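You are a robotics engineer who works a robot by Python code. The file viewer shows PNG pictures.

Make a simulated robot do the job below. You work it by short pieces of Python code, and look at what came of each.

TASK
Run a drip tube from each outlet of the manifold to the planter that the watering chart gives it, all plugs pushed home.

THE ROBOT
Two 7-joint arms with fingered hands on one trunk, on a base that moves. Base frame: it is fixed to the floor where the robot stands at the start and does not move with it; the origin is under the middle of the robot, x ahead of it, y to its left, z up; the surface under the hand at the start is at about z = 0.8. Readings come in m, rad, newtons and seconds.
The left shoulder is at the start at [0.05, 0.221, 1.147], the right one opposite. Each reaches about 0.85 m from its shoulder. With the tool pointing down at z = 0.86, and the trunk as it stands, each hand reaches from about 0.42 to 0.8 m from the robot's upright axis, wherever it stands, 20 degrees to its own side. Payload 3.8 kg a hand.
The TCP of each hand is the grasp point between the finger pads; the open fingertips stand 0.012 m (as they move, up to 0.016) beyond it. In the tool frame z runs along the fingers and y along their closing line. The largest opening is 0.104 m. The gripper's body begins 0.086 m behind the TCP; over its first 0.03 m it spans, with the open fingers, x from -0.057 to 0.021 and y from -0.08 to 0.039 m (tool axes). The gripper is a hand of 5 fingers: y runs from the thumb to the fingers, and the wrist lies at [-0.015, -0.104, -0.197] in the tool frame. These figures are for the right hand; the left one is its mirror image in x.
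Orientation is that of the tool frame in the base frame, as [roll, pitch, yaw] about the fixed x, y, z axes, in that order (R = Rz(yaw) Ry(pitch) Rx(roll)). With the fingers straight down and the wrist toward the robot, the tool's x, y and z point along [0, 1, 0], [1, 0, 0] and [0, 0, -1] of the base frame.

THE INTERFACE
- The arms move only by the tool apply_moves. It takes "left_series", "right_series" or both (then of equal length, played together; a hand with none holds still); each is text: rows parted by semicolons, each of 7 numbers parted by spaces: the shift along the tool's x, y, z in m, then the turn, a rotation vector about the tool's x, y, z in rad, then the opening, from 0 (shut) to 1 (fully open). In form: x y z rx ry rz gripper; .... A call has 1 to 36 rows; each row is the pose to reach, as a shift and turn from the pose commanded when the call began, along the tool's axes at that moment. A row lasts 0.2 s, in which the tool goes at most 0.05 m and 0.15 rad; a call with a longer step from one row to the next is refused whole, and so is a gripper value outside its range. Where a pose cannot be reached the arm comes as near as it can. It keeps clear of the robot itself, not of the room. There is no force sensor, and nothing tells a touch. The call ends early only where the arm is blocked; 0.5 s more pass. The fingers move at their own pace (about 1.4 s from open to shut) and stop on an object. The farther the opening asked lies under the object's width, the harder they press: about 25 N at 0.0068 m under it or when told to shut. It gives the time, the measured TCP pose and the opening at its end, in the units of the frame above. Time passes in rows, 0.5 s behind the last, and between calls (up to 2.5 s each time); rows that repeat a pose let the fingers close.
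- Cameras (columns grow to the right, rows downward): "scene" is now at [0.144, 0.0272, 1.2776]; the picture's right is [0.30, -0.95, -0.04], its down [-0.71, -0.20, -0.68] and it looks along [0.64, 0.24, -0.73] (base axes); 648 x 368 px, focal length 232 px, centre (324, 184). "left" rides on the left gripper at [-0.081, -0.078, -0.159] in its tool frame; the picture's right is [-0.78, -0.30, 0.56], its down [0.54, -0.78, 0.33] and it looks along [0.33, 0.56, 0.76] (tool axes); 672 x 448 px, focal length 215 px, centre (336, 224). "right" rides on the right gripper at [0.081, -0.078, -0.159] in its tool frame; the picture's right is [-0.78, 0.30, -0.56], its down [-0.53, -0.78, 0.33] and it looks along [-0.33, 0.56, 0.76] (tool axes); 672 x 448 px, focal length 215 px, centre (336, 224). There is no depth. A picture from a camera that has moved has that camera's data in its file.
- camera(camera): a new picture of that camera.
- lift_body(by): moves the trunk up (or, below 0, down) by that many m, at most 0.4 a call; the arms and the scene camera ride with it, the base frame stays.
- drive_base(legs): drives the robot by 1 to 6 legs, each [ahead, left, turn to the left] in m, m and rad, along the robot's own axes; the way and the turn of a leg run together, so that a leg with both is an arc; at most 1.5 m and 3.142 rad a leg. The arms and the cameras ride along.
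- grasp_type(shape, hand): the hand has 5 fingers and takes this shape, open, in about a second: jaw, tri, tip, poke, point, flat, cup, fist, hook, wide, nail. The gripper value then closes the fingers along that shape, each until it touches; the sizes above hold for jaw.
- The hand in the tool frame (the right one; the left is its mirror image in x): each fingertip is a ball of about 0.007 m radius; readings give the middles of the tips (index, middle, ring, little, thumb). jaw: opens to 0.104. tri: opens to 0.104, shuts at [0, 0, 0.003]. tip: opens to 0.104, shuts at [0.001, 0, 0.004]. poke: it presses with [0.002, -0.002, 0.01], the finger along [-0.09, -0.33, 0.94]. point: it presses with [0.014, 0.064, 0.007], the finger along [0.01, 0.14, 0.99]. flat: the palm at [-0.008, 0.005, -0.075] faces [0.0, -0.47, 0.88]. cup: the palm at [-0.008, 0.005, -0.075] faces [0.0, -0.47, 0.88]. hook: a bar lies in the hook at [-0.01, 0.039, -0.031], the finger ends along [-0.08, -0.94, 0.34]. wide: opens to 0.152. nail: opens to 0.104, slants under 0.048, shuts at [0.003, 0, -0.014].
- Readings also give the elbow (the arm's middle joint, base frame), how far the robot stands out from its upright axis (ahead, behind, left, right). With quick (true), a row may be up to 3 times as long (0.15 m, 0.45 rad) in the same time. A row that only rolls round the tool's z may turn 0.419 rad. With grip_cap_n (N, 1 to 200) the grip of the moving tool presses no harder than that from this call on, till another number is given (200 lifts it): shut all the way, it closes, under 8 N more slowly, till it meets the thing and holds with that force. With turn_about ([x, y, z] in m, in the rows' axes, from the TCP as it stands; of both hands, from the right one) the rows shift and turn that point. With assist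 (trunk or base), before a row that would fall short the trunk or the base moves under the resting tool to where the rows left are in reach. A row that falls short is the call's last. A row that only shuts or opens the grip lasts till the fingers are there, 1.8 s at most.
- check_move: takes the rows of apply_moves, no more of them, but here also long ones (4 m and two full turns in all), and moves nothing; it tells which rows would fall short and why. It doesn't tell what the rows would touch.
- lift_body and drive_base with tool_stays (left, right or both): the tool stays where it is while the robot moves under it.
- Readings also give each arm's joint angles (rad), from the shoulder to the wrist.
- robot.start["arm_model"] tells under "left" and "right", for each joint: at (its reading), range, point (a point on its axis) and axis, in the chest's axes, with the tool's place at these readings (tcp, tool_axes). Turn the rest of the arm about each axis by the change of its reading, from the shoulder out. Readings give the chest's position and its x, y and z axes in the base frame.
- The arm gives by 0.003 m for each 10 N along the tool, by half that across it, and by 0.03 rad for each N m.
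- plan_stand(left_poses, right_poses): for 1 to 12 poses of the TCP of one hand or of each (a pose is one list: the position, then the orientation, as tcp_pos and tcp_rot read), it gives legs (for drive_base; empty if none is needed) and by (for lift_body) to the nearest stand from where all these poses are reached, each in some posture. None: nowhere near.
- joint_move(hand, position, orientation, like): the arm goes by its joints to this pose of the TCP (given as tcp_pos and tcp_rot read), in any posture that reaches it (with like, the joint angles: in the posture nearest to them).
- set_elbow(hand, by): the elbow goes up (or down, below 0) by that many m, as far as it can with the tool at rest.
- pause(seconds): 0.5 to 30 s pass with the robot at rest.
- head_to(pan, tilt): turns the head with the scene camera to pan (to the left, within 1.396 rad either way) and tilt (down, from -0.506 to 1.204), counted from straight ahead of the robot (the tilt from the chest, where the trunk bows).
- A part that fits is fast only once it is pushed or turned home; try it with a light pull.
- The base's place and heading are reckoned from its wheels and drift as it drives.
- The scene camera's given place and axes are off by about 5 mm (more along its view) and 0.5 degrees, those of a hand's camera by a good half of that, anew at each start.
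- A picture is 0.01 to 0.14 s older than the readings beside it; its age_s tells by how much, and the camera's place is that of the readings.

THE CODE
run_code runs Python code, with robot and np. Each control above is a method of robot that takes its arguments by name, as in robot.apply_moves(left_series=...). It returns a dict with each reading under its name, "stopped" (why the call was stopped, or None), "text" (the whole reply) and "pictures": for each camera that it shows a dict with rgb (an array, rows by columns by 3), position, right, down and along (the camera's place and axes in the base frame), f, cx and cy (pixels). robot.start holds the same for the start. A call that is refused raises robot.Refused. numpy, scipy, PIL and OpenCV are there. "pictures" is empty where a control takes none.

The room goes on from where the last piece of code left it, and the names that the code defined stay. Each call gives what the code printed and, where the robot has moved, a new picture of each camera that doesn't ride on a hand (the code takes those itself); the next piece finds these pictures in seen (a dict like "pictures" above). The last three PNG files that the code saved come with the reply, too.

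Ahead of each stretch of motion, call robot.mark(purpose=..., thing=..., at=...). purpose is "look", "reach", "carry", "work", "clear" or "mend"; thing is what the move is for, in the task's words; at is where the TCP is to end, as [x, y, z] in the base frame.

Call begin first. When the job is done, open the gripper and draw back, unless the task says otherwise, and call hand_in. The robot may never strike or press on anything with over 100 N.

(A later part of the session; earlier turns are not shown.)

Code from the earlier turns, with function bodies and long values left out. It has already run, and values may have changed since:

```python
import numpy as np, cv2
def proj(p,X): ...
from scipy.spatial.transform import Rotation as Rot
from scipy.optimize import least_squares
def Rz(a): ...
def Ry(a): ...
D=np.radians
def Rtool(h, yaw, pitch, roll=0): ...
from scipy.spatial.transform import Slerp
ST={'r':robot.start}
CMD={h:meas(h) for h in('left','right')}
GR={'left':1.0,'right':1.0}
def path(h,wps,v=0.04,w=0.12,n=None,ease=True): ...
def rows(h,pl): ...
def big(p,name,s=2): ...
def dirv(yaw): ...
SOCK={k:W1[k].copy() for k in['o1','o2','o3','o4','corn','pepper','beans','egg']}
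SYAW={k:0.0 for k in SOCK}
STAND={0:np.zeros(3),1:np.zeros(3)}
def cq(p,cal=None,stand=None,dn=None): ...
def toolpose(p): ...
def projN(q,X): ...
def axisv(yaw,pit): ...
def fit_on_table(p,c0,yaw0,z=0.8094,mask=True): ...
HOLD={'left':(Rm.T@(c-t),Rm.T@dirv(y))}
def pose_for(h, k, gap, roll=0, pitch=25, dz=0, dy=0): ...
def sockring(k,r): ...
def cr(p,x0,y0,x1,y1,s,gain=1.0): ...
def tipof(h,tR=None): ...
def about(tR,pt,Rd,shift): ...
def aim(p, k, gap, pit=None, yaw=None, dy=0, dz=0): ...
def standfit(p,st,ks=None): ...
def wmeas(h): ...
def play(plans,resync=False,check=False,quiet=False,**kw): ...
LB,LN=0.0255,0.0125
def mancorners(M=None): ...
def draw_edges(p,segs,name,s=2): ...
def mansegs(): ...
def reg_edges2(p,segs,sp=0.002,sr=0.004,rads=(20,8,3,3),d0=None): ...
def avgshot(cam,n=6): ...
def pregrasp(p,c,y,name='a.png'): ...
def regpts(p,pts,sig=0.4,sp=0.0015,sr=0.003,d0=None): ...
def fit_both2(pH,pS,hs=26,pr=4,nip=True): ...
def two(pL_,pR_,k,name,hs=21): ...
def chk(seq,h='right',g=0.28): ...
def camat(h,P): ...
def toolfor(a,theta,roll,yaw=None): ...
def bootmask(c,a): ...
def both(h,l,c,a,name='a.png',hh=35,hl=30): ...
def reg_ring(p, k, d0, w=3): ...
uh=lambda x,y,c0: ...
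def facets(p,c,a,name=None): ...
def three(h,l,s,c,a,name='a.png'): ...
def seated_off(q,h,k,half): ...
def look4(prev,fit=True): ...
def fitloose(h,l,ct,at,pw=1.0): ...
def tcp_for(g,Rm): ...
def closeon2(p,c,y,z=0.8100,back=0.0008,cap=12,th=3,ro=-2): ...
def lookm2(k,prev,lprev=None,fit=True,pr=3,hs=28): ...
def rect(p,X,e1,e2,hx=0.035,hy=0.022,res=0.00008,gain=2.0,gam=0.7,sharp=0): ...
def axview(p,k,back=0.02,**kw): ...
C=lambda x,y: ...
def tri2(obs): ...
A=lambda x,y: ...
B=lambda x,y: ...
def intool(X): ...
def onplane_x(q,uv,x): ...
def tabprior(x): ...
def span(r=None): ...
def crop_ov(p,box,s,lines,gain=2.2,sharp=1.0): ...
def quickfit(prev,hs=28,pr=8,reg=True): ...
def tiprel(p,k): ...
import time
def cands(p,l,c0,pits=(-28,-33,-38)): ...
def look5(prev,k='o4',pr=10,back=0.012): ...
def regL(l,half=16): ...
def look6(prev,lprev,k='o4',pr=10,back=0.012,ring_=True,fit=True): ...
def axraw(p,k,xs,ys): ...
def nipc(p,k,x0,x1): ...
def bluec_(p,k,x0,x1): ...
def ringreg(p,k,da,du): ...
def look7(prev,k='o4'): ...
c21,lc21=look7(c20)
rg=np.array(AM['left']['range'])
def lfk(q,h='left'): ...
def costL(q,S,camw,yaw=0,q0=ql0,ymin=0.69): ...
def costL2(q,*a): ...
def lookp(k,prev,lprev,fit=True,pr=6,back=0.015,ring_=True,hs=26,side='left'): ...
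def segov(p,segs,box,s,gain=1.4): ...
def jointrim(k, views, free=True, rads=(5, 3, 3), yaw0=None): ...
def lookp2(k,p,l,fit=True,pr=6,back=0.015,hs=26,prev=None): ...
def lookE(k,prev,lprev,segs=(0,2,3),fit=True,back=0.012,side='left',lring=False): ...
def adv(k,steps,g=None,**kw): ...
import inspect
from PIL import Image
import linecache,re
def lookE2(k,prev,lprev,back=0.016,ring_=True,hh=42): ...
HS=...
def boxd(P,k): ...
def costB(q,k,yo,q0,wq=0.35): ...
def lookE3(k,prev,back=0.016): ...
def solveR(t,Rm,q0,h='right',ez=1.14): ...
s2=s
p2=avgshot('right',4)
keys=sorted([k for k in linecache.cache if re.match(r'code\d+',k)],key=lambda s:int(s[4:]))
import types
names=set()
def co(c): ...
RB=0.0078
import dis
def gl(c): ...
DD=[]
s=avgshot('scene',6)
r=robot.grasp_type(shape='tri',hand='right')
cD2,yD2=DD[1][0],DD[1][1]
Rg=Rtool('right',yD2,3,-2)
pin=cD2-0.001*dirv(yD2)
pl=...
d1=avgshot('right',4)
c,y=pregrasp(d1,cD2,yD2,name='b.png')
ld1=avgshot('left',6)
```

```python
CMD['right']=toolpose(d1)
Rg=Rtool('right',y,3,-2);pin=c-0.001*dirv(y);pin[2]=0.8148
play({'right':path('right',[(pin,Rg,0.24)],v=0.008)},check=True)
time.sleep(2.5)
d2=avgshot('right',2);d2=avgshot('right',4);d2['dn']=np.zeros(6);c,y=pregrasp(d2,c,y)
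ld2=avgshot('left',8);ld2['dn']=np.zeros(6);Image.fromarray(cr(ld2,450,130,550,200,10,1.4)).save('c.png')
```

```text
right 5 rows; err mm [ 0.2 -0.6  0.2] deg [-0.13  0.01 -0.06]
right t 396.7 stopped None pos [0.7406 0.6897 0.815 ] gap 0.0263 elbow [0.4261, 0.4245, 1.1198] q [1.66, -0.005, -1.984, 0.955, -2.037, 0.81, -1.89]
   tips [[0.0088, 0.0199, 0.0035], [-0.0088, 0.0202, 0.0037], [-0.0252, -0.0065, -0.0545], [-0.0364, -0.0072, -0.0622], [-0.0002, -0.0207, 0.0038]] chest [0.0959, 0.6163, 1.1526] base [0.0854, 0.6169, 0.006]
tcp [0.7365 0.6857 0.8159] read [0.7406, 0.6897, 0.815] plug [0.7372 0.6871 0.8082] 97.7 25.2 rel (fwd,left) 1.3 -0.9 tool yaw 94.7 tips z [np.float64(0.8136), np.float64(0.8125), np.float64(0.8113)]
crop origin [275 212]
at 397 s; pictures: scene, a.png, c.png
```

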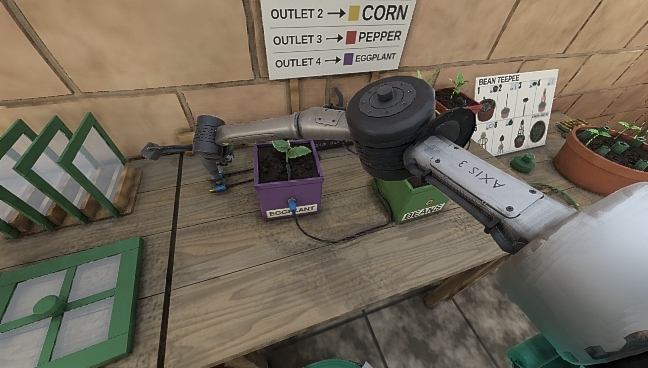

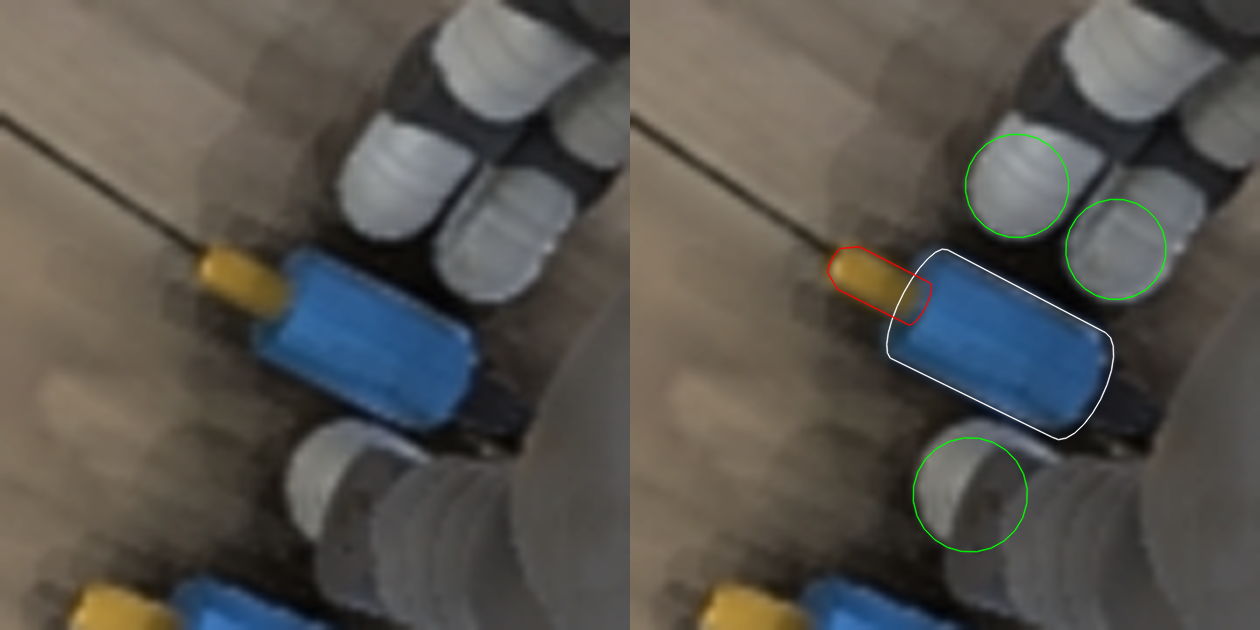

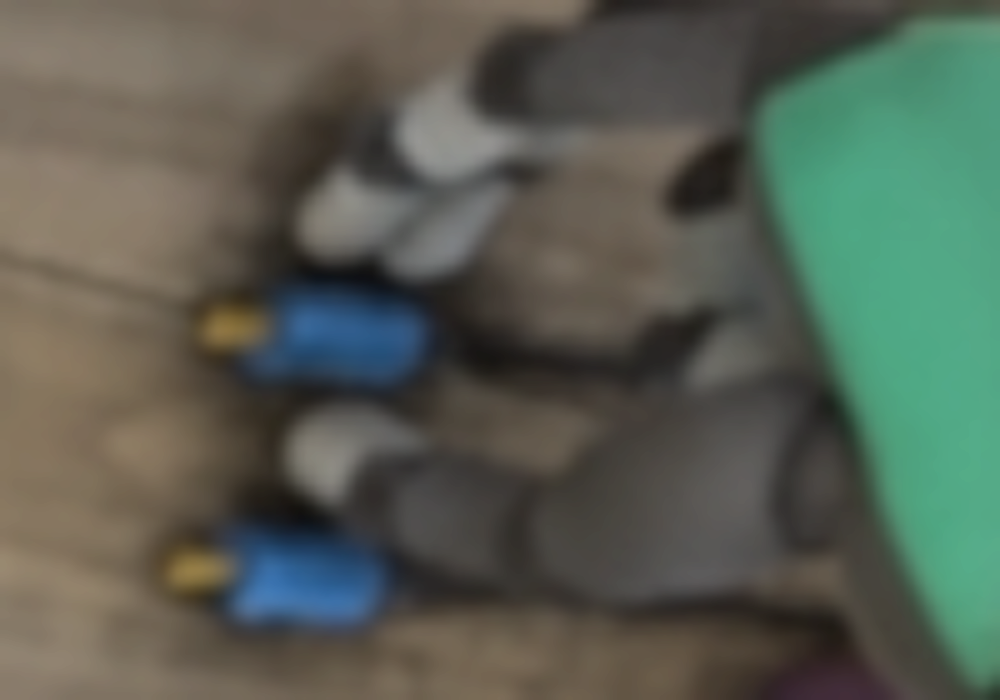

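```python
g1=closeon2(d2,c,97.0,z=0.8100,back=0.0010,cap=4)
time.sleep(3)
g1=avgshot('right',4);g1['dn']=np.zeros(6);c,y=pregrasp(g1,c,y);print('span',span())
lg1=avgshot('left',8);lg1['dn']=np.zeros(6);Image.fromarray(cr(lg1,450,130,550,200,10,1.4)).save('c.png')
```

```text
right 4 rows; err mm [ 1.4 -0.   1.5] deg [ 0.09  0.09 -0.4 ]
right t 398.5 stopped None pos [0.7424 0.6913 0.8115] gap 0.0159 elbow [0.4266, 0.424, 1.1158] q [1.649, -0.003, -1.981, 0.939, -2.023, 0.78, -1.941]
   tips [[0.0069, 0.0152, 0.0043], [-0.0081, 0.0134, 0.0037], [-0.0249, -0.0059, -0.0619], [-0.0359, -0.0072, -0.0676], [0.0004, -0.0132, 0.0018]] chest [0.0953, 0.6167, 1.1517] base [0.0855, 0.6169, 0.006]
tcp [0.7391 0.6878 0.8122] read [0.7424, 0.6913, 0.8115] plug [0.7401 0.6888 0.8082] 94.8 27.0 rel (fwd,left) 0.9 -1.1 tool yaw 96.8 tips z [np.float64(0.8089), np.float64(0.8086), np.float64(0.81)]
crop origin [278 210]
span 0.0284
at 398 s; pictures: scene, a.png, c.png
```

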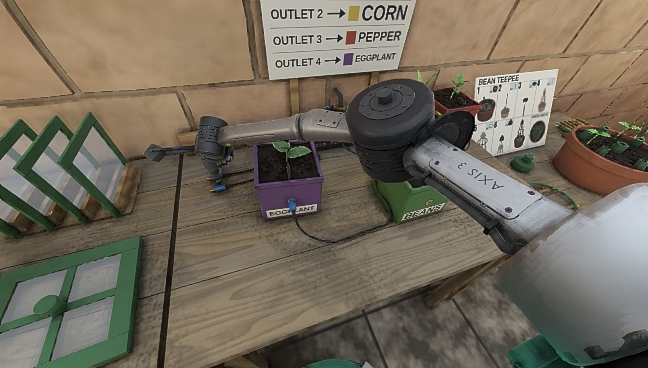

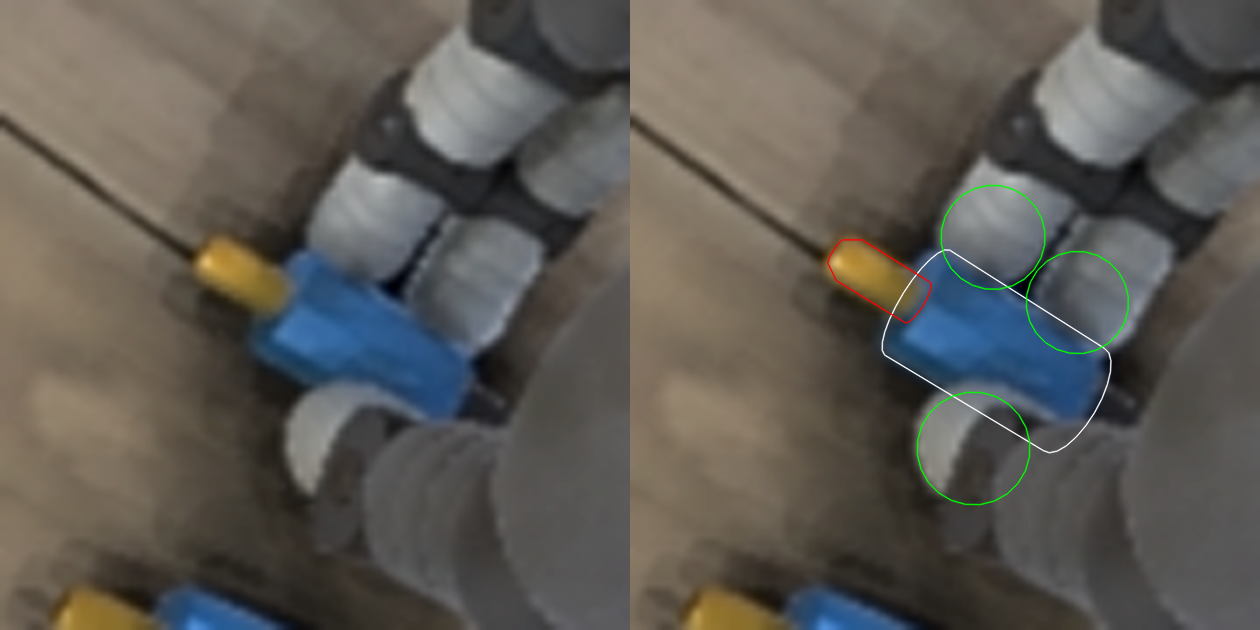

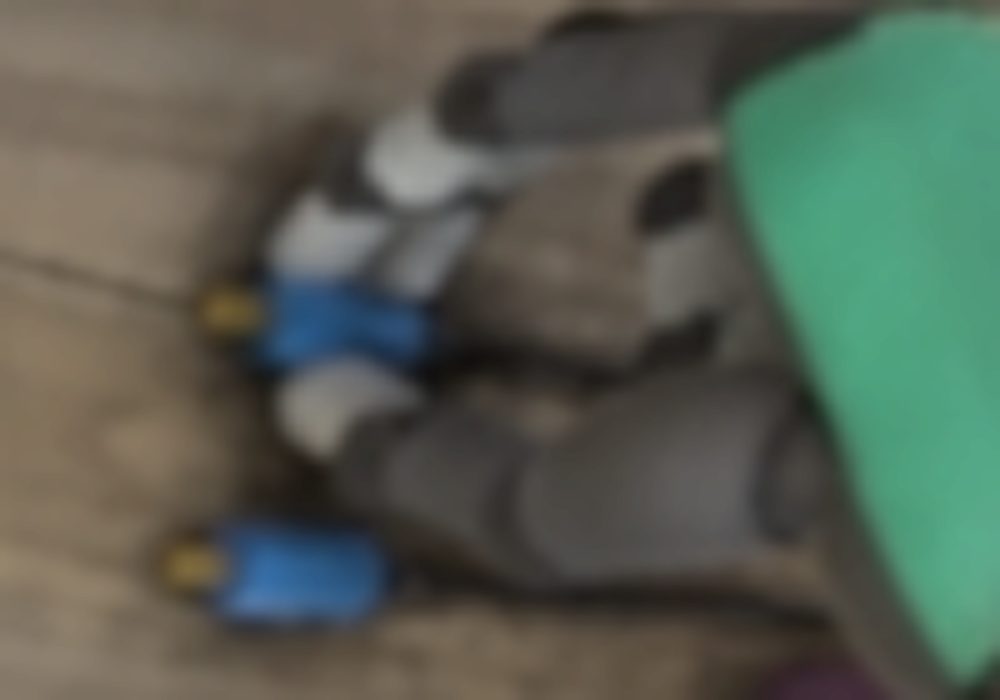

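```python
tt,RR=toolpose(g1);HOLD['right']=(RR.T@(c-tt),RR.T@dirv(y));print(HOLD['right'])
s3=STAND[3];cch=Rz(s3[2])@np.array(ST['r']['chest position'])+[s3[0],s3[1],0];CC=Rz(s3[2])@np.array(ST['r']['chest axes']).T
qr=np.array(ST['r']['right_joint angles']);ql=np.array(ST['r']['left_joint angles'])
print(lfk(qr,'right')[0],wmeas('right')[0],lfk(ql)[0],wmeas('left')[0]);off=wmeas('left')[0]-lfk(ql)[0]
HSR=np.vstack([HS*[-1,1,1,1],[-0.045,-0.05,-0.115,0.015],[-0.011,0.013,0.003,0.008]])
To=pose_for('right','o1',0.012,roll=7,pitch=4);tip=tipof('right',To);To=about(To,tip,Ry(-D(1.5)),np.zeros(3));print(To[0],To[1].round(2))
qo,e,jo=solveR(To[0],To[1],qr);RP=np.array([To[0]+To[1]@HSR[13,:3],jo[5],jo[6],(jo[4]+jo[5])/2]);print(RP.round(3),qo.round(2))
print(((boxd(To[0]+HSR[:,:3]@To[1].T,'egg')-HSR[:,3])*1000).round())
def costV(q,S,camw,q0,k='egg',zmin=0.87):
    t,Rm,js=lfk(q);t=t+off;cam=camat('left',(t,Rm));v=S-cam['position'];z=v@cam['along']
    u=np.array([v@cam['right'],v@cam['down']])/max(z,0.02)*215+[336,224]
    P=t+HS[:,:3]@Rm.T;d=boxd(P,k)-HS[:,3]
    fa=np.array([js[4]+(js[5]-js[4])*w for w in (0,0.5,1)]+[P[-1],P[-2]]);dd=np.linalg.norm(fa[:,None]-RP[None],axis=2).ravel()
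    return np.r_[(cam['position']-camw)*[40,15,25],0.25*(q-q0),max(0,420-u[0])/25,max(0,u[0]-600)/15,max(0,70-u[1])/15,max(0,u[1]-330)/15,np.maximum(0,zmin-P[:,2])*100,np.maximum(0,0.025-d)*100,
      np.maximum(0,0.16-dd)*40,np.maximum(0,P[:,0]+HS[:,3]-0.835)*80,np.maximum(0,abs(q-rg.mean(1))/((rg[:,1]-rg[:,0])/2)-0.9)*30,max(0,0.45-q[5])*30,max(0,1.10-js[3][2])*30]
VS=[]
for camw in ([0.775,0.62,1.02],[0.775,0.65,1.03],[0.76,0.68,1.04]):
    so=least_squares(costV,ql,args=(SOCK['o1'],np.array(camw),ql));t_,R_,js=lfk(so.x);t_=t_+off;cam=camat('left',(t_,R_));v=SOCK['o1']-cam['position']
    print(round(so.cost,2),so.x.round(2),'tcp',t_.round(3),'z',R_[:,2].round(2),'cam',cam['position'].round(3),'uv',proj(cam,SOCK['o1']).round(),'angle',np.degrees(np.arctan2(-v[1],-v[2])).round(),'dist',np.linalg.norm(v).round(2),'elbow',js[3].round(3),'wrist',js[5].round(3),'turn',np.degrees(Rot.from_matrix(R_@CMD['left'][1].T).magnitude()).round());VS.append((t_,R_))
```

```text
(array([0.00068198, 0.00097271, 0.00412861]), array([0.99790231, 0.03299914, 0.05569588]))
[0.7390154  0.68556362 0.81161872] [0.73876458 0.6860782  0.8115    ] [0.56092702 0.9516812  1.00866444] [0.56145294 0.95150418 1.0074    ]
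[0.73938477 0.37674979 0.85853557] [[ 1.    0.04  0.08]
 [ 0.03 -0.99  0.12]
 [ 0.09 -0.12 -0.99]]
[[0.804 0.437 1.032]
 [0.704 0.455 1.065]
 [0.709 0.428 1.018]
 [0.612 0.399 1.093]] [ 1.72  0.36 -1.9   0.93 -1.85  1.54 -0.96]
[ 76.  66.  92. 105. 104.  55.  43.  32.  76.  66.  59.  32.  91. 129.
  40.  75.]
0.16 [ 1.59  0.06 -1.68  0.42 -1.02  1.54 -2.25] tcp [0.655 0.618 0.882] z [-0.68 -0.59 -0.43] cam [0.774 0.635 1.029] uv [600.  87.] angle 56.0 dist 0.31 elbow [0.42  0.821 1.107] wrist [0.734 0.734 1.056] turn 26.0
0.07 [ 1.64  0.25 -1.73  0.79 -1.05  1.33 -1.89] tcp [0.668 0.618 0.879] z [-0.51 -0.71 -0.49] cam [0.775 0.654 1.032] uv [600. 174.] angle 58.0 dist 0.33 elbow [0.418 0.877 1.12 ] wrist [0.712 0.739 1.063] turn 17.0
0.05 [ 1.67  0.4  -1.76  1.02 -1.1   1.2  -1.78] tcp [0.667 0.639 0.88 ] z [-0.43 -0.74 -0.52] cam [0.76  0.681 1.04 ] uv [600. 196.] angle 59.0 dist 0.36 elbow [0.408 0.921 1.129] wrist [0.689 0.761 1.067] turn 12.0
at 398 s; pictures: none, as the robot has not moved
```

```python
so=least_squares(costV,ql,args=(SOCK['o1'],np.array([0.742,0.655,1.035]),ql));t_,R_,js=lfk(so.x);t_=t_+off;cam=camat('left',(t_,R_));v=SOCK['o1']-cam['position']
print(round(so.cost,2),so.x.round(2),'tcp',t_.round(3),'cam',cam['position'].round(3),'uv',proj(cam,SOCK['o1']).round(),'angle',np.degrees(np.arctan2(-v[1],-v[2])).round());PLo=(t_,R_)
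t,Rm=CMD['right']
pR=path('right',[(t+[0.001,-0.002,0.02],Rtool('right',95,3,-2)),(np.array([0.748,0.635,0.905]),Rtool('right',82,3,0)),(np.array([0.75,0.53,0.945]),Rtool('right',66,3,0)),(np.array([0.742,0.43,0.925]),Rtool('right',40,4,2)),(np.array([0.728,0.385,0.878]),Rtool('right',12,5,6)),To],v=0.022,w=0.12)
tl,Rl=CMD['left'];sl=Slerp([0,1],Rot.from_matrix([Rl,R_]))
n0=len(pR)//3
pL=[(tl,Rl,0.15)]*n0+path('left',[(np.array([0.60,0.78,0.955]),sl(0.5).as_matrix()),(t_,R_,0.1)],n=len(pR)-n0)
print(len(pR))
print('R egg',[round(float((boxd(p+HSR[:,:3]@R.T,'egg')-HSR[:,3]).min()*1000)) for p,R,g in pR])
print('L egg',[round(float((boxd(p+HS[:,:3]@R.T,'egg')-HS[:,3]).min()*1000)) for p,R,g in pL])
print('L-R',[round(float((np.linalg.norm((p+HSR[:,:3]@R.T)[:,None]-(p2_+HS[:,:3]@R2.T)[None],axis=2)-HSR[:,3][:,None]-HS[:,3][None]).min()*1000)) for (p,R,g),(p2_,R2,_) in zip(pR,pL)])
print('cam x',[round(float((p+R@HSR[13,:3])[0]),3) for p,R,g in pR][-10:],'L lowest wrist/cam z near panels',[(p+R@HS[12,:3]).round(2).tolist() for p,R,g in pL[n0::3]])
print(robot.check_move(left_series=rows('left',pL),right_series=rows('right',pR))['text'][:600])
```

```text
0.04 [ 1.65  0.39 -1.75  1.05 -1.07  1.22 -1.87] tcp [0.642 0.62  0.878] cam [0.742 0.656 1.036] uv [600. 131.] angle 57.0
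23
R egg [36, 38, 45, 49, 47, 46, 44, 35, 31, 36, 40, 42, 42, 41, 39, 36, 34, 27, 21, 21, 22, 28, 32]
L egg [360, 360, 360, 360, 360, 360, 360, 351, 332, 307, 281, 256, 232, 208, 184, 160, 137, 114, 92, 70, 48, 32, 25]
L-R [185, 184, 188, 199, 214, 230, 245, 254, 249, 240, 231, 224, 220, 217, 215, 210, 203, 197, 185, 169, 151, 136, 129]
cam x [0.731, 0.739, 0.747, 0.755, 0.763, 0.769, 0.776, 0.786, 0.798, 0.804] L lowest wrist/cam z near panels [[0.55, 1.06, 1.2], [0.57, 0.99, 1.18], [0.6, 0.92, 1.15], [0.63, 0.86, 1.12], [0.66, 0.79, 1.09], [0.68, 0.75, 1.06]]
every row is in reach
left fingertips at the last pose, as now bent (base frame): [[0.651, 0.624, 0.863], [0.662, 0.662, 0.901], [0.654, 0.679, 0.905], [0.649, 0.69, 0.907], [0.636, 0.619, 0.89]]
right fingertips at the last pose, as now bent (base frame): [[0.751, 0.368, 0.854], [0.734, 0.37, 0.852], [0.712, 0.38, 0.918], [0.701, 0.38, 0.923], [0.742, 0.395, 0.858]]
at 398 s; pictures: scene
```

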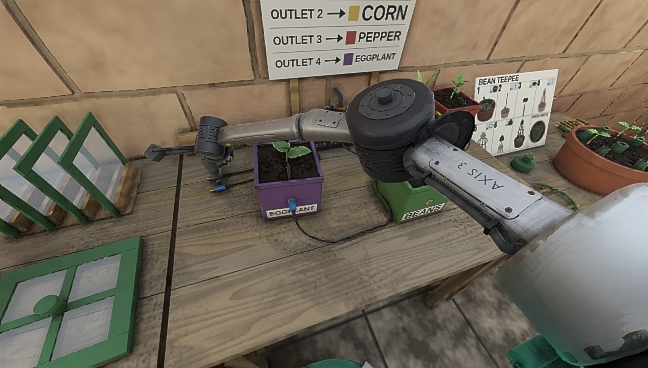

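```python
robot.mark(purpose='carry',thing='plug of the last tube to outlet 1',at=To[0].tolist())
play({'right':pR,'left':pL})
time.sleep(3.5)
f1=avgshot('right',2);f1=avgshot('right',5);lf1=avgshot('left',12);f1['dn']=np.zeros(6);lf1['dn']=np.zeros(6)
big(f1,'a.png');big(lf1,'c.png');print('span',span())
Image.fromarray(np.vstack([axview(lf1,'o1',back=0.02,sharp=1.0,gain=1.9,hx=0.032,hy=0.016,res=0.00005),axview(f1,'o1',back=0.02,gain=1.5,hx=0.032,hy=0.016,res=0.00005)])).save('b.png')
```

```text
right 23 rows; err mm [1.4 1.  0.3] deg [ 0.04  0.15 -0.24]
right t 404.2 stopped None pos [0.7436 0.383  0.8588] gap 0.0157 elbow [0.4217, 0.3258, 1.1456] q [1.756, 0.337, -1.963, 0.909, -1.792, 1.517, -0.955]
   tips [[0.0095, 0.0153, 0.0042], [-0.0089, 0.0129, 0.003], [-0.0249, -0.0059, -0.0619], [-0.0359, -0.0072, -0.0676], [0.0004, -0.0132, 0.0018]] chest [0.0958, 0.615, 1.1505] base [0.0854, 0.6169, 0.006]
left 23 rows; err mm [-0.2 -0.7  0.1] deg [ 0.01 -0.04  0.04]
left t 404.2 stopped None pos [0.6448 0.6252 0.8784] gap 0.0119 elbow [0.4148, 0.9192, 1.1239] q [1.665, 0.389, -1.768, 1.054, -1.049, 1.215, -1.871]
   tips [[-0.0016, 0.0138, 0.0044], [0.0093, -0.0032, -0.0469], [0.0252, -0.0074, -0.0563], [0.0362, -0.0079, -0.0625], [0.0006, -0.0135, 0.003]] chest [0.0958, 0.615, 1.1505] base [0.0854, 0.6169, 0.006]
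span 0.028499999999999998
left perp [-0.    -0.539  0.842]
right perp [-0.    -0.938  0.348]
at 407 s; pictures: scene, a.png, c.png, b.png
```

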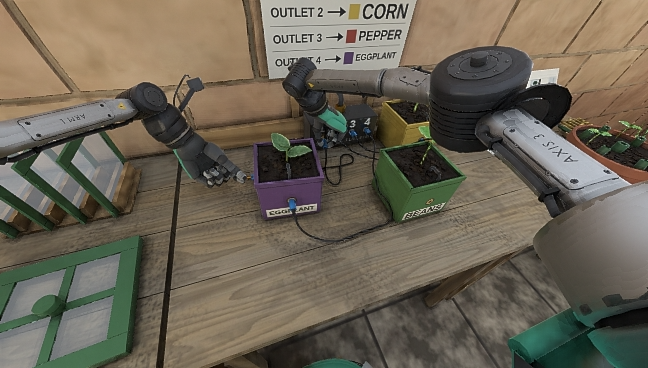

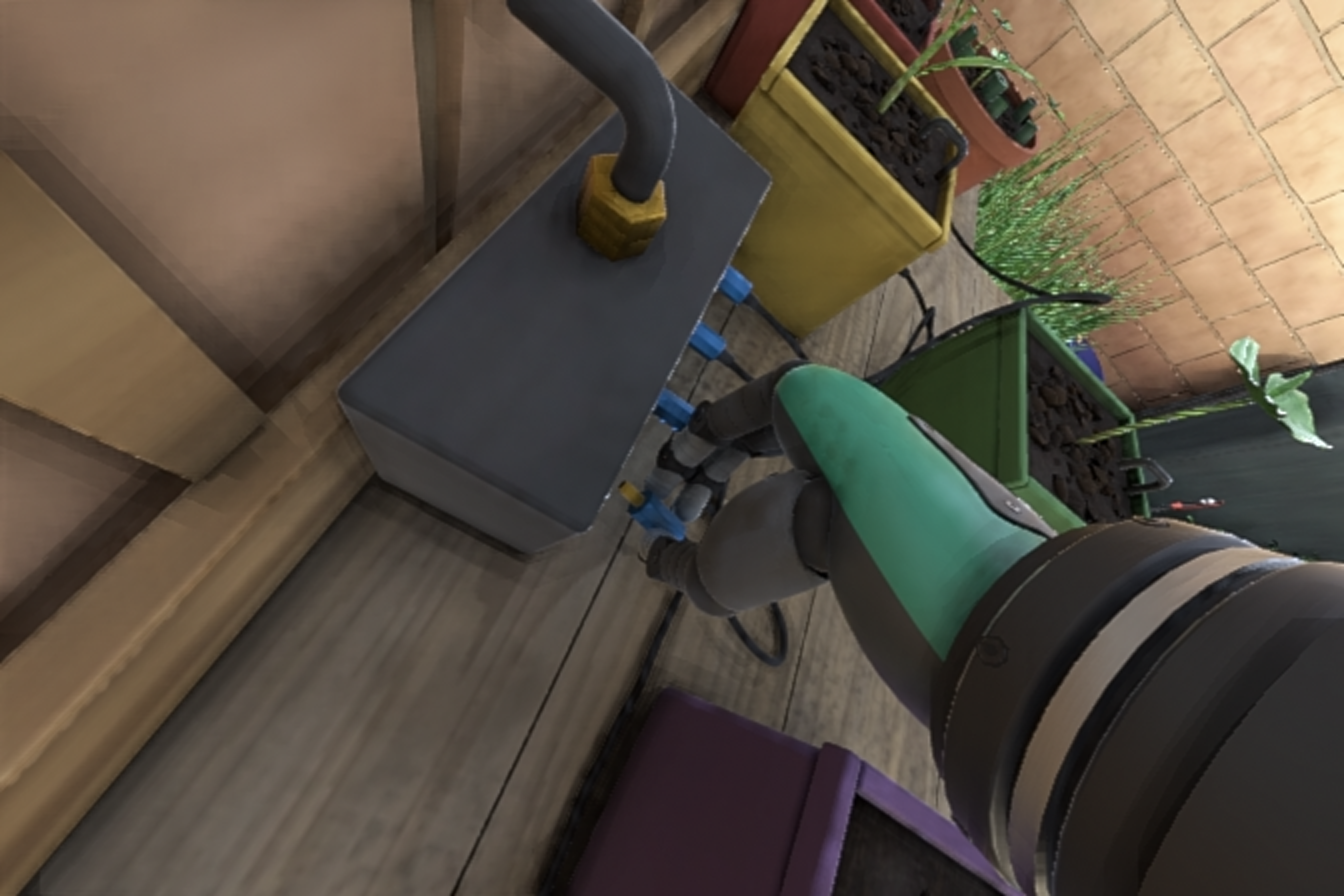

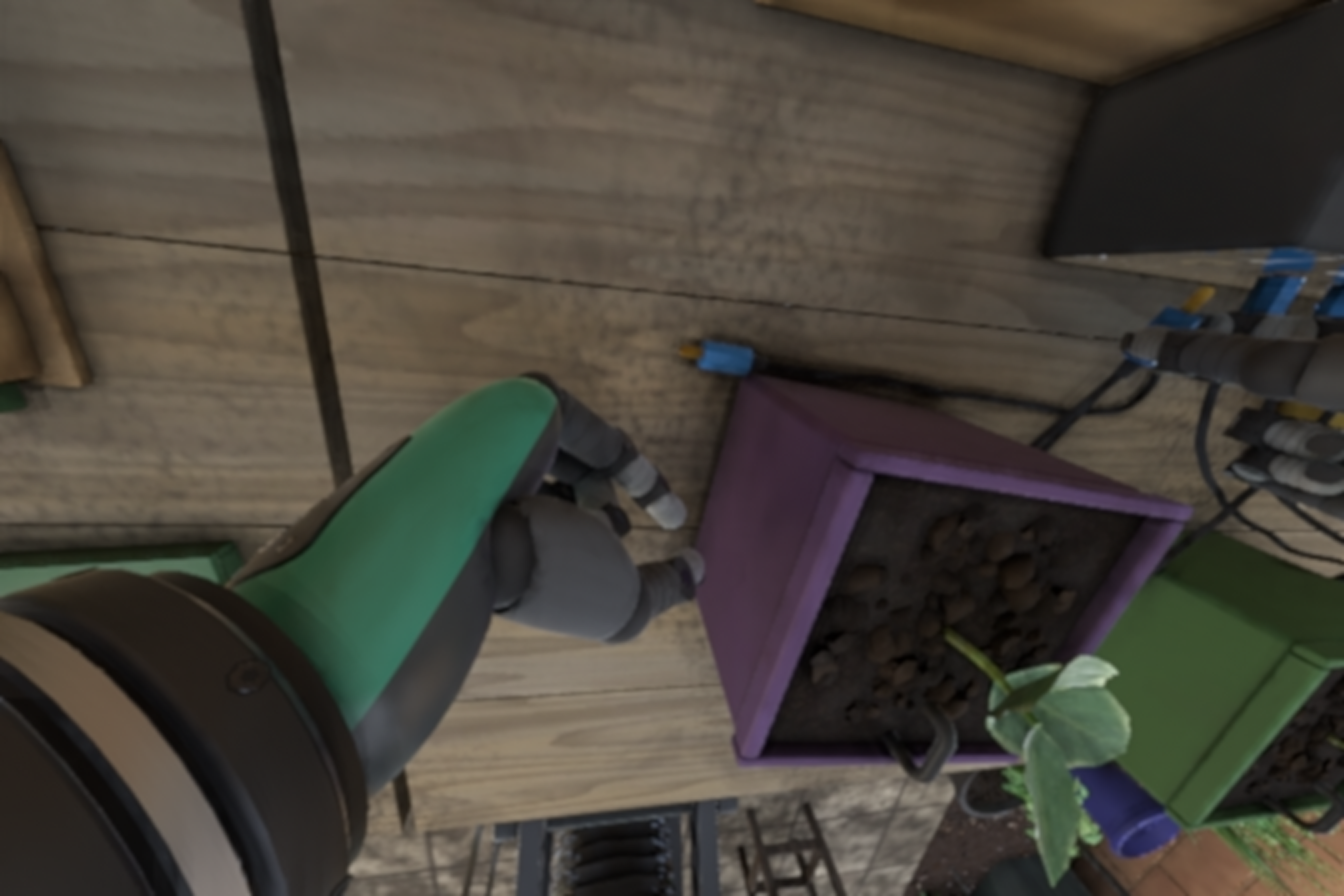

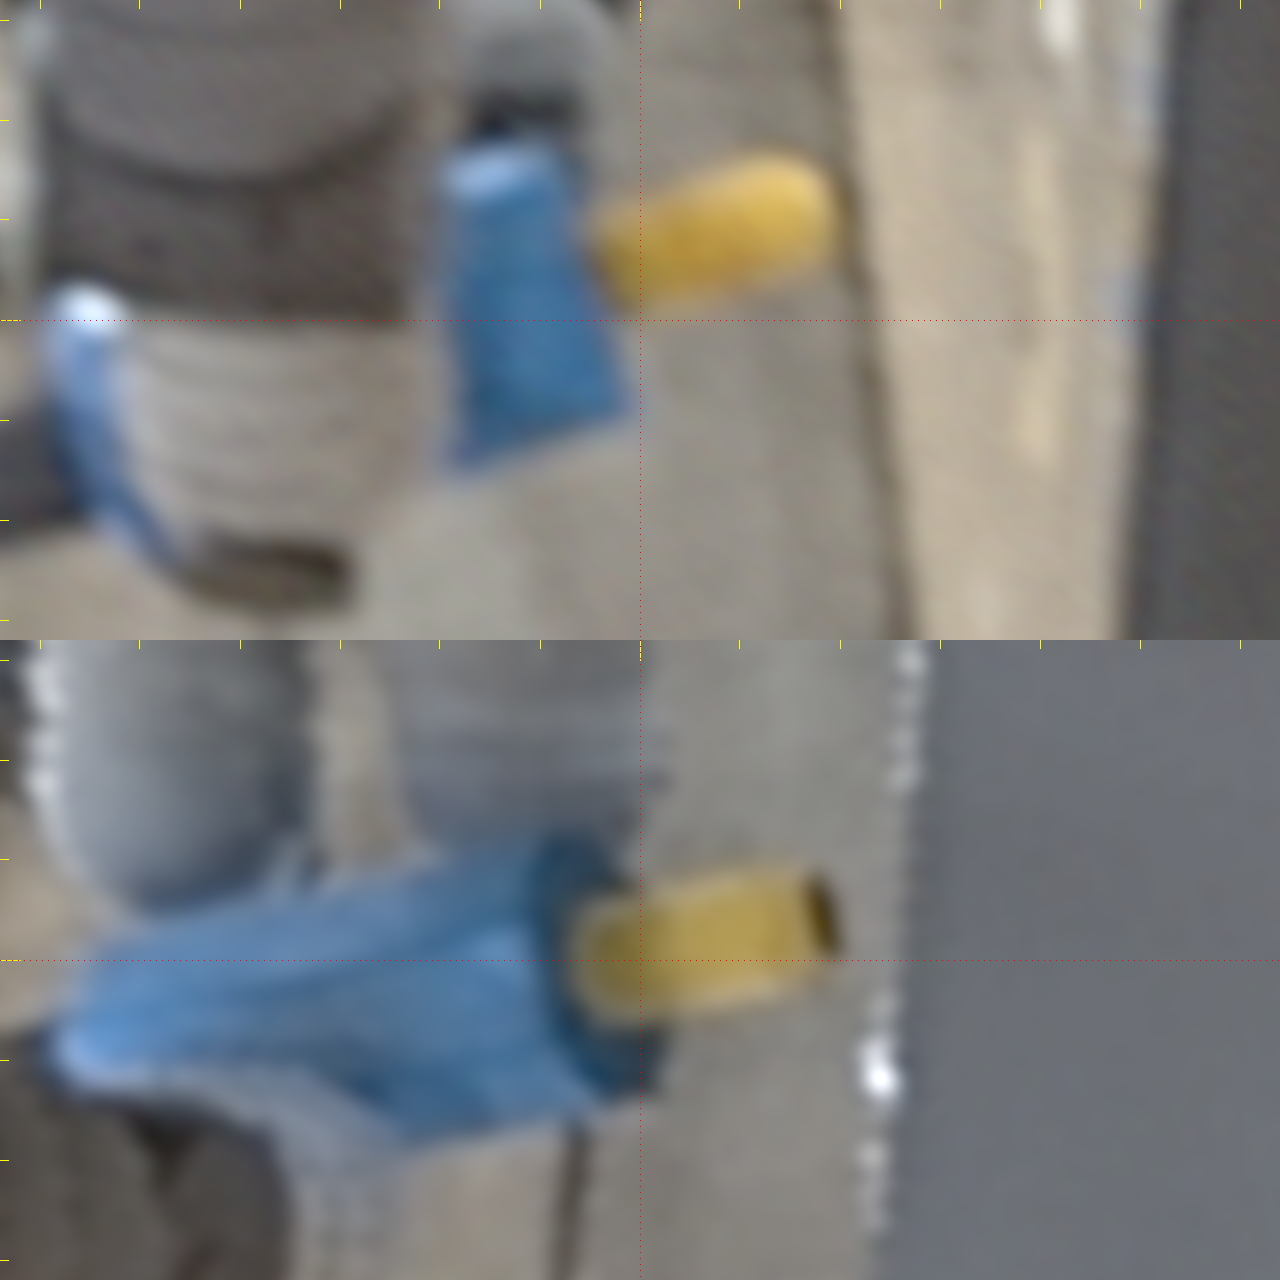

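```python
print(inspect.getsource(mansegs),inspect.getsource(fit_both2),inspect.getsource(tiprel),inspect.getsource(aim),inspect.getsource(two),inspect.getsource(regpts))
reg_edges2(f1,mansegs(),rads=(8,4,3),sp=0.0015,sr=0.002)
draw_edges(f1,mansegs(),'a.png')
def segov(p,segs,box,s,gain=1.6,rings=()):return crop_ov(p,box,s,[(np.linspace(a,b,20),(0,255,255)) for a,b in segs]+[(sockring(k_,0.0096),(255,0,0)) for k_ in rings],gain=gain,sharp=0.5)
Image.fromarray(np.vstack([segov(lf1,[],(510,60,672,190),8),segov(lf1,mansegs(),(510,60,672,190),8,rings=('o1','o2'))])).save('c.png')
```

```text
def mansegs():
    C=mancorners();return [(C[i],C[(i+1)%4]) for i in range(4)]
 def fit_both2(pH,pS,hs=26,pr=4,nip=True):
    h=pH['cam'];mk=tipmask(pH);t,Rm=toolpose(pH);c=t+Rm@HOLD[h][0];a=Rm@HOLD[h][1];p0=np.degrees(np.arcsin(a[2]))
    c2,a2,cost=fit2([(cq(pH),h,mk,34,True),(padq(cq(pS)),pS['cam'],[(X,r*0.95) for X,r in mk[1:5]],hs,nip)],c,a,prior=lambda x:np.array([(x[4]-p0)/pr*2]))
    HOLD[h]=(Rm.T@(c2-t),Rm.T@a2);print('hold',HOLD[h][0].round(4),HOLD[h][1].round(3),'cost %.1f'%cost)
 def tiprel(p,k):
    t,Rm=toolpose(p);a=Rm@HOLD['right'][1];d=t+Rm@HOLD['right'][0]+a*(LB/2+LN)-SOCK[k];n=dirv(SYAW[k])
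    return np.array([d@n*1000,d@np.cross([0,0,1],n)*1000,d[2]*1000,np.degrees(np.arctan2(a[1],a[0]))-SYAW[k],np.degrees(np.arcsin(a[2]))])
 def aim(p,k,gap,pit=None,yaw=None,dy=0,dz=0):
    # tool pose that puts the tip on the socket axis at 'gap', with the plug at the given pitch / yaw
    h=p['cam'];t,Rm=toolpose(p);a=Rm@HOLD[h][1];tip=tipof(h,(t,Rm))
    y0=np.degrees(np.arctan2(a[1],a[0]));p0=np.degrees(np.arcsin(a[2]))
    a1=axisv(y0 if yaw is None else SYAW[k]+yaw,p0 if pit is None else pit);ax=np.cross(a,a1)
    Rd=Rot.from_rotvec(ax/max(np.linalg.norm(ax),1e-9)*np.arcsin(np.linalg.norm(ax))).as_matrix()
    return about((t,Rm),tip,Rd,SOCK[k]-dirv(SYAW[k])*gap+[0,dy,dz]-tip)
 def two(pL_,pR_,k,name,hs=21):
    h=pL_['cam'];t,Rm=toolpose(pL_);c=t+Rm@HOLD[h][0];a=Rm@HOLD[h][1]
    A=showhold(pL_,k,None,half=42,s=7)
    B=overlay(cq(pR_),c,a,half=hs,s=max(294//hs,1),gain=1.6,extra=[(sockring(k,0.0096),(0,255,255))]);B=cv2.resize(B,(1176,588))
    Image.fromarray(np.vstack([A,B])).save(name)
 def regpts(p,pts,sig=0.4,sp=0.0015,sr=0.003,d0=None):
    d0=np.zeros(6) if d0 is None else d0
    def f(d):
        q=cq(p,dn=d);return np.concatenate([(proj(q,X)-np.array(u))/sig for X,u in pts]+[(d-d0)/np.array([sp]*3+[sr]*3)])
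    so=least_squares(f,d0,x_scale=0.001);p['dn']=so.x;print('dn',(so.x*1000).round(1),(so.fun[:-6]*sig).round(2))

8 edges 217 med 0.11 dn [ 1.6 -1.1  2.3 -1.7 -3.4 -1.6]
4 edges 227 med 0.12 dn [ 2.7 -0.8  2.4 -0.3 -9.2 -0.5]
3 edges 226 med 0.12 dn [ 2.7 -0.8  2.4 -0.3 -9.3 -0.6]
at 407 s; pictures: a.png
```

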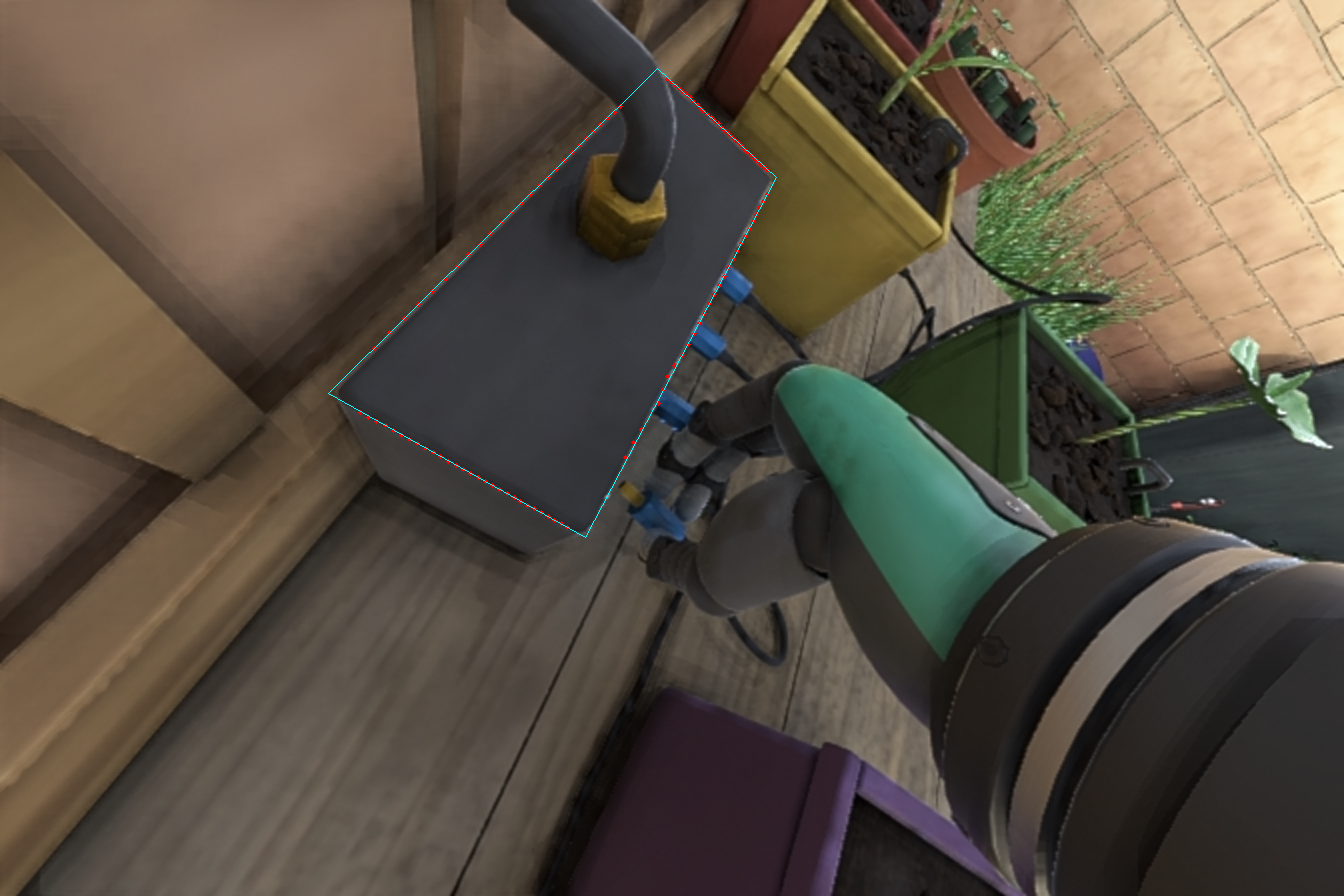

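```python
Image.fromarray(np.hstack([segov(lf1,[],(560,90,672,190),6),segov(lf1,mansegs(),(560,90,672,190),6,rings=('o1','o2'))])).save('c.png')
kw=dict(back=0.015,hx=0.028,hy=0.014,res=0.00008)
Image.fromarray(np.vstack([np.hstack([axview(f1,k_,gain=1.5,**kw),axview(lf1,k_,gain=1.9,sharp=1.0,**kw)]) for k_ in ('o1','o2','o3')])).save('b.png')
print(toolpose(f1)[0],CMD['right'][0])
```

```text
right perp [-0.    -0.942  0.336]
left perp [-0.    -0.539  0.842]
right perp [-0.    -0.843  0.539]
left perp [-0.    -0.477  0.879]
right perp [-0.    -0.735  0.678]
left perp [-0.    -0.426  0.905]
[0.74096251 0.37740915 0.85781345] [0.73938477 0.37674979 0.85853557]
at 407 s; pictures: c.png, b.png
```

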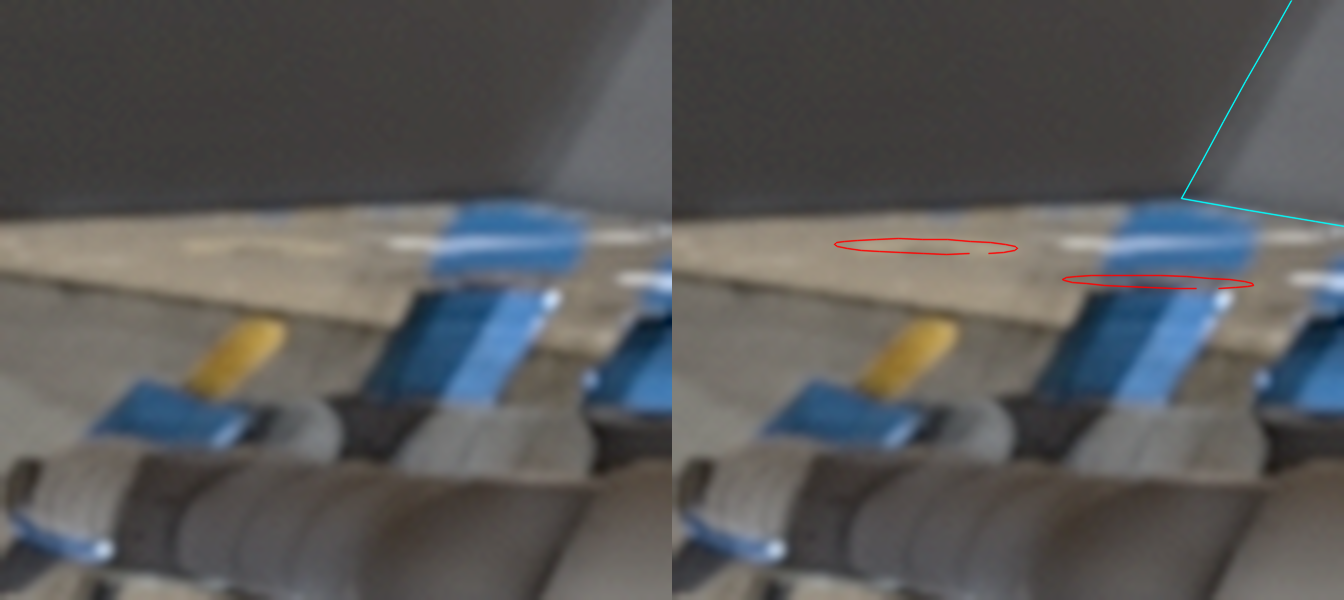

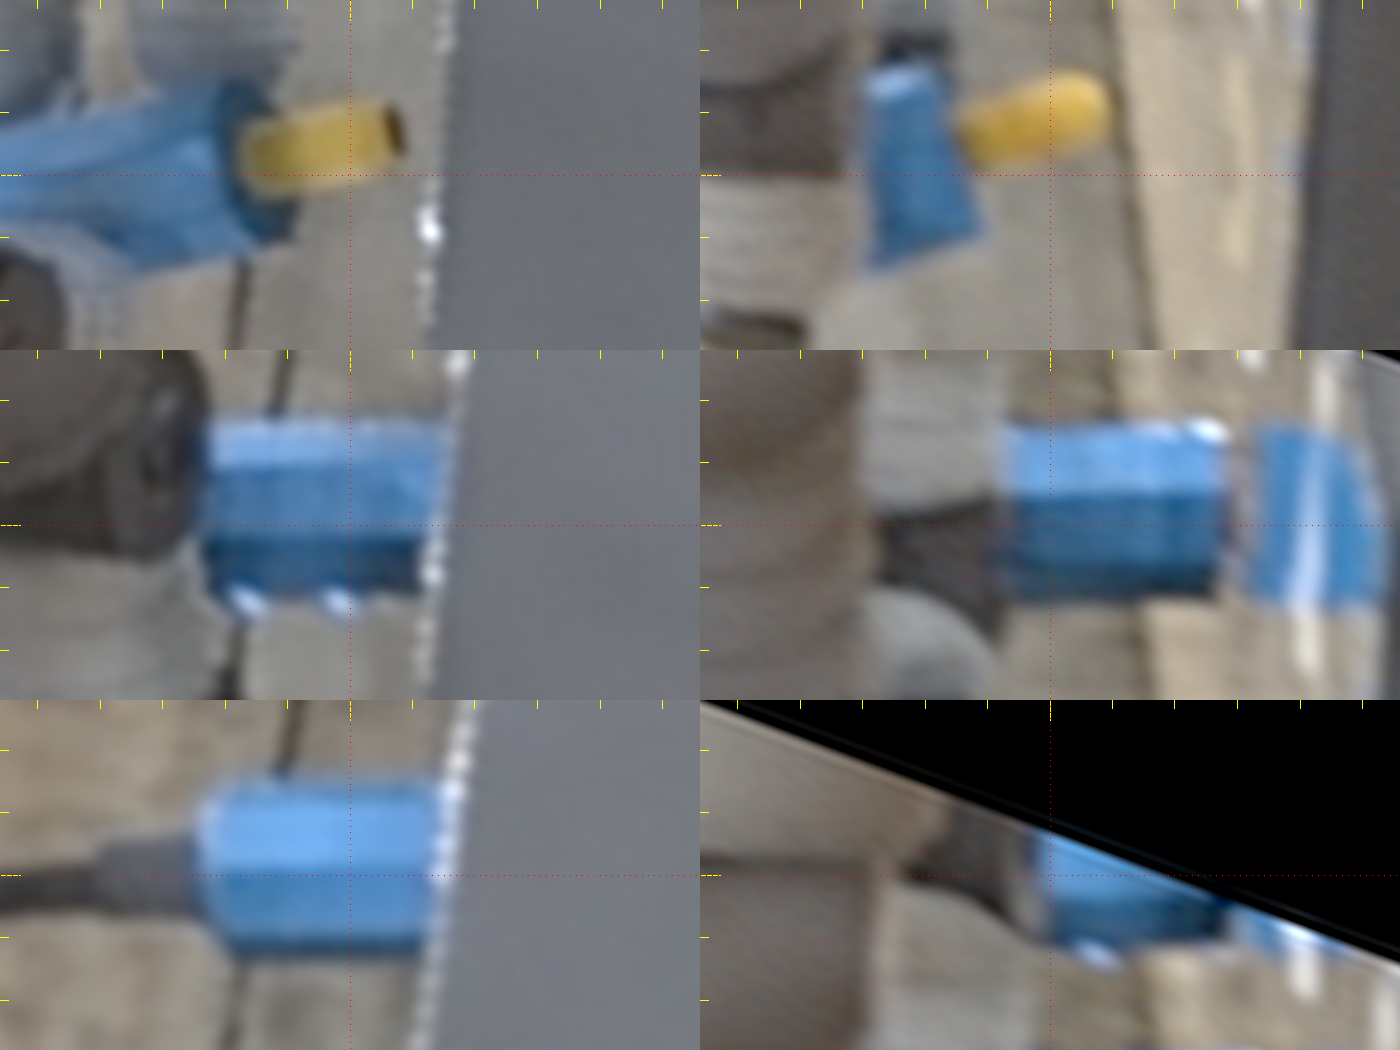

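```python
def perp(p,k,back=0.015):
    a=dirv(SYAW[k]);v=SOCK[k]-a*back-cq(p)['position'];e2=np.cross(a,v);e2/=np.linalg.norm(e2);return e2 if e2[2]>0 else -e2
def plugoff(p,k,x0,x1):
    # sideways offset (mm) of a seated plug's blue body from its axis, between x0 and x1 mm along
    a=dirv(SYAW[k]);e=perp(p,k);U,V=np.meshgrid(np.arange(x0,x1,0.25),np.arange(-11,11.01,0.1));Pp=SOCK[k]+U[...,None]*1e-3*a+V[...,None]*1e-3*e
    uv=projN(cq(p),Pp.reshape(-1,3)).reshape(U.shape+(2,))-0.5;im=cv2.remap(p['rgb'].astype('f4'),uv[...,0].astype('f4'),uv[...,1].astype('f4'),cv2.INTER_CUBIC).mean(1)
    b=(im[:,2]-im[:,0])/(im[:,2]+im[:,0]+1e-6);v=V[:,0];bg=np.r_[b[:15],b[-15:]].mean();out=[]
    for sgn in (-1,1):
        inn=b[(abs(v-0.5-sgn*4.8)<0.5)].mean();th=(bg+inn)/2;m=np.where((b>th)&(abs(v)<10))[0];out.append(v[m[0] if sgn<0 else m[-1]])
    return (out[0]+out[1])/2,out[1]-out[0]
print([plugoff(f1,k_,-20,-11) for k_ in ('o2','o3','o4')],plugoff(lf1,'o2',-14,-4))
f1z=dict(f1);f1z['dn']=np.zeros(6);print('unregistered',[plugoff(f1z,k_,-20,-11) for k_ in ('o2','o3','o4')])
print(c21['dn'],[plugoff(c21,k_,-20,-8) for k_ in ('o3','o4')])
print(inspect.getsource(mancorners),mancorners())
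```

```text
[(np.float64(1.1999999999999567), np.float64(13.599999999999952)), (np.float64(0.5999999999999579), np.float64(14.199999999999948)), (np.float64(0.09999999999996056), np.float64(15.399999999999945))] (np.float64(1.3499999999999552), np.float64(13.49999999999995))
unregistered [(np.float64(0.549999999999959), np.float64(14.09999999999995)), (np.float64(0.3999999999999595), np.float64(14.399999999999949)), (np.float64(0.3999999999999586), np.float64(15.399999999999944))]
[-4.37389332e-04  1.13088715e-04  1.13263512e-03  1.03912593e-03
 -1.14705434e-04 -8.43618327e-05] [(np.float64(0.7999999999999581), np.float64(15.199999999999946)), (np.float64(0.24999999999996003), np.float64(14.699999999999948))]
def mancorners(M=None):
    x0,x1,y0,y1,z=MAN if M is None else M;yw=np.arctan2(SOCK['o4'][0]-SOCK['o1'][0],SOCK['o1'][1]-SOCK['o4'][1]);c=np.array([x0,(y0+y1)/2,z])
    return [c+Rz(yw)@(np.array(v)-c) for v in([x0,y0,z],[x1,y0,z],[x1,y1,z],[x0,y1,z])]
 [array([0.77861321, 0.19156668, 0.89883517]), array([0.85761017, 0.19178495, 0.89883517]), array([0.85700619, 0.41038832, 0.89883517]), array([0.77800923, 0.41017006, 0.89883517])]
at 407 s; pictures: none, as the robot has not moved
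```

```python
def regseated(p,ks,x0,x1,d0=None,sig=0.25):
    p['dn']=np.zeros(6) if d0 is None else d0.copy();pts=[]
    for k_ in ks:
        o_,w_=plugoff(p,k_,x0,x1);X=SOCK[k_]+dirv(0)*(x0+x1)/2000;print(k_,round(o_,2),round(w_,1))
        if 12.5<w_<16.5:pts.append((X,proj(cq(p),X+perp(p,k_)*o_*1e-3)))
    regpts(p,pts,sig=sig,sp=0.001,sr=0.001,d0=p['dn'].copy())
regseated(f1,('o2','o3','o4'),-20,-11)
lf1['dn']=np.zeros(6);q=cq(lf1);regpts(lf1,[(SOCK['o1'],proj(q,SOCK['o1']+perp(lf1,'o1')*0.0009)),(SOCK['o2'],proj(q,SOCK['o2']+perp(lf1,'o2')*0.0012))],sig=0.2,sp=0.001,sr=0.002)
tt,RR=toolpose(f1);a0=axisv(-5,14);HOLD['right']=(RR.T@(SOCK['o1']+[-0.0107,0.0004,0.006]-a0*(LB/2+LN)-tt),RR.T@a0);print(HOLD['right'])
fit_both2(f1,lf1,hs=34,pr=6);print(tiprel(f1,'o1').round(1),tt);two(f1,lf1,'o1','a.png',hs=36)
```

```text
o2 0.55 14.1
o3 0.4 14.4
o4 0.4 15.4
dn [-0.3  0.4 -0.1 -0.1 -0.  -0. ] [-0.04  0.07  0.02 -0.03  0.   -0.01]
dn [ 0.1 -0.3  0.5  0.1 -1.7 -0.3] [ 0.15  0.   -0.16 -0.01]
(array([0.00020919, 0.0015664 , 0.00398089]), array([ 0.98107706,  0.08735464, -0.17279169]))
hold [0.0003 0.0005 0.004 ] [ 0.977  0.092 -0.192] cost 93.3
[-10.7   1.3   6.5  -5.4  15.1] [0.74199368 0.37991496 0.85905336]
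tip rel socket mm: along -10.7 left 1.3 up 6.5 yaw -5.4 pitch 15.1
at 407 s; pictures: a.png
```

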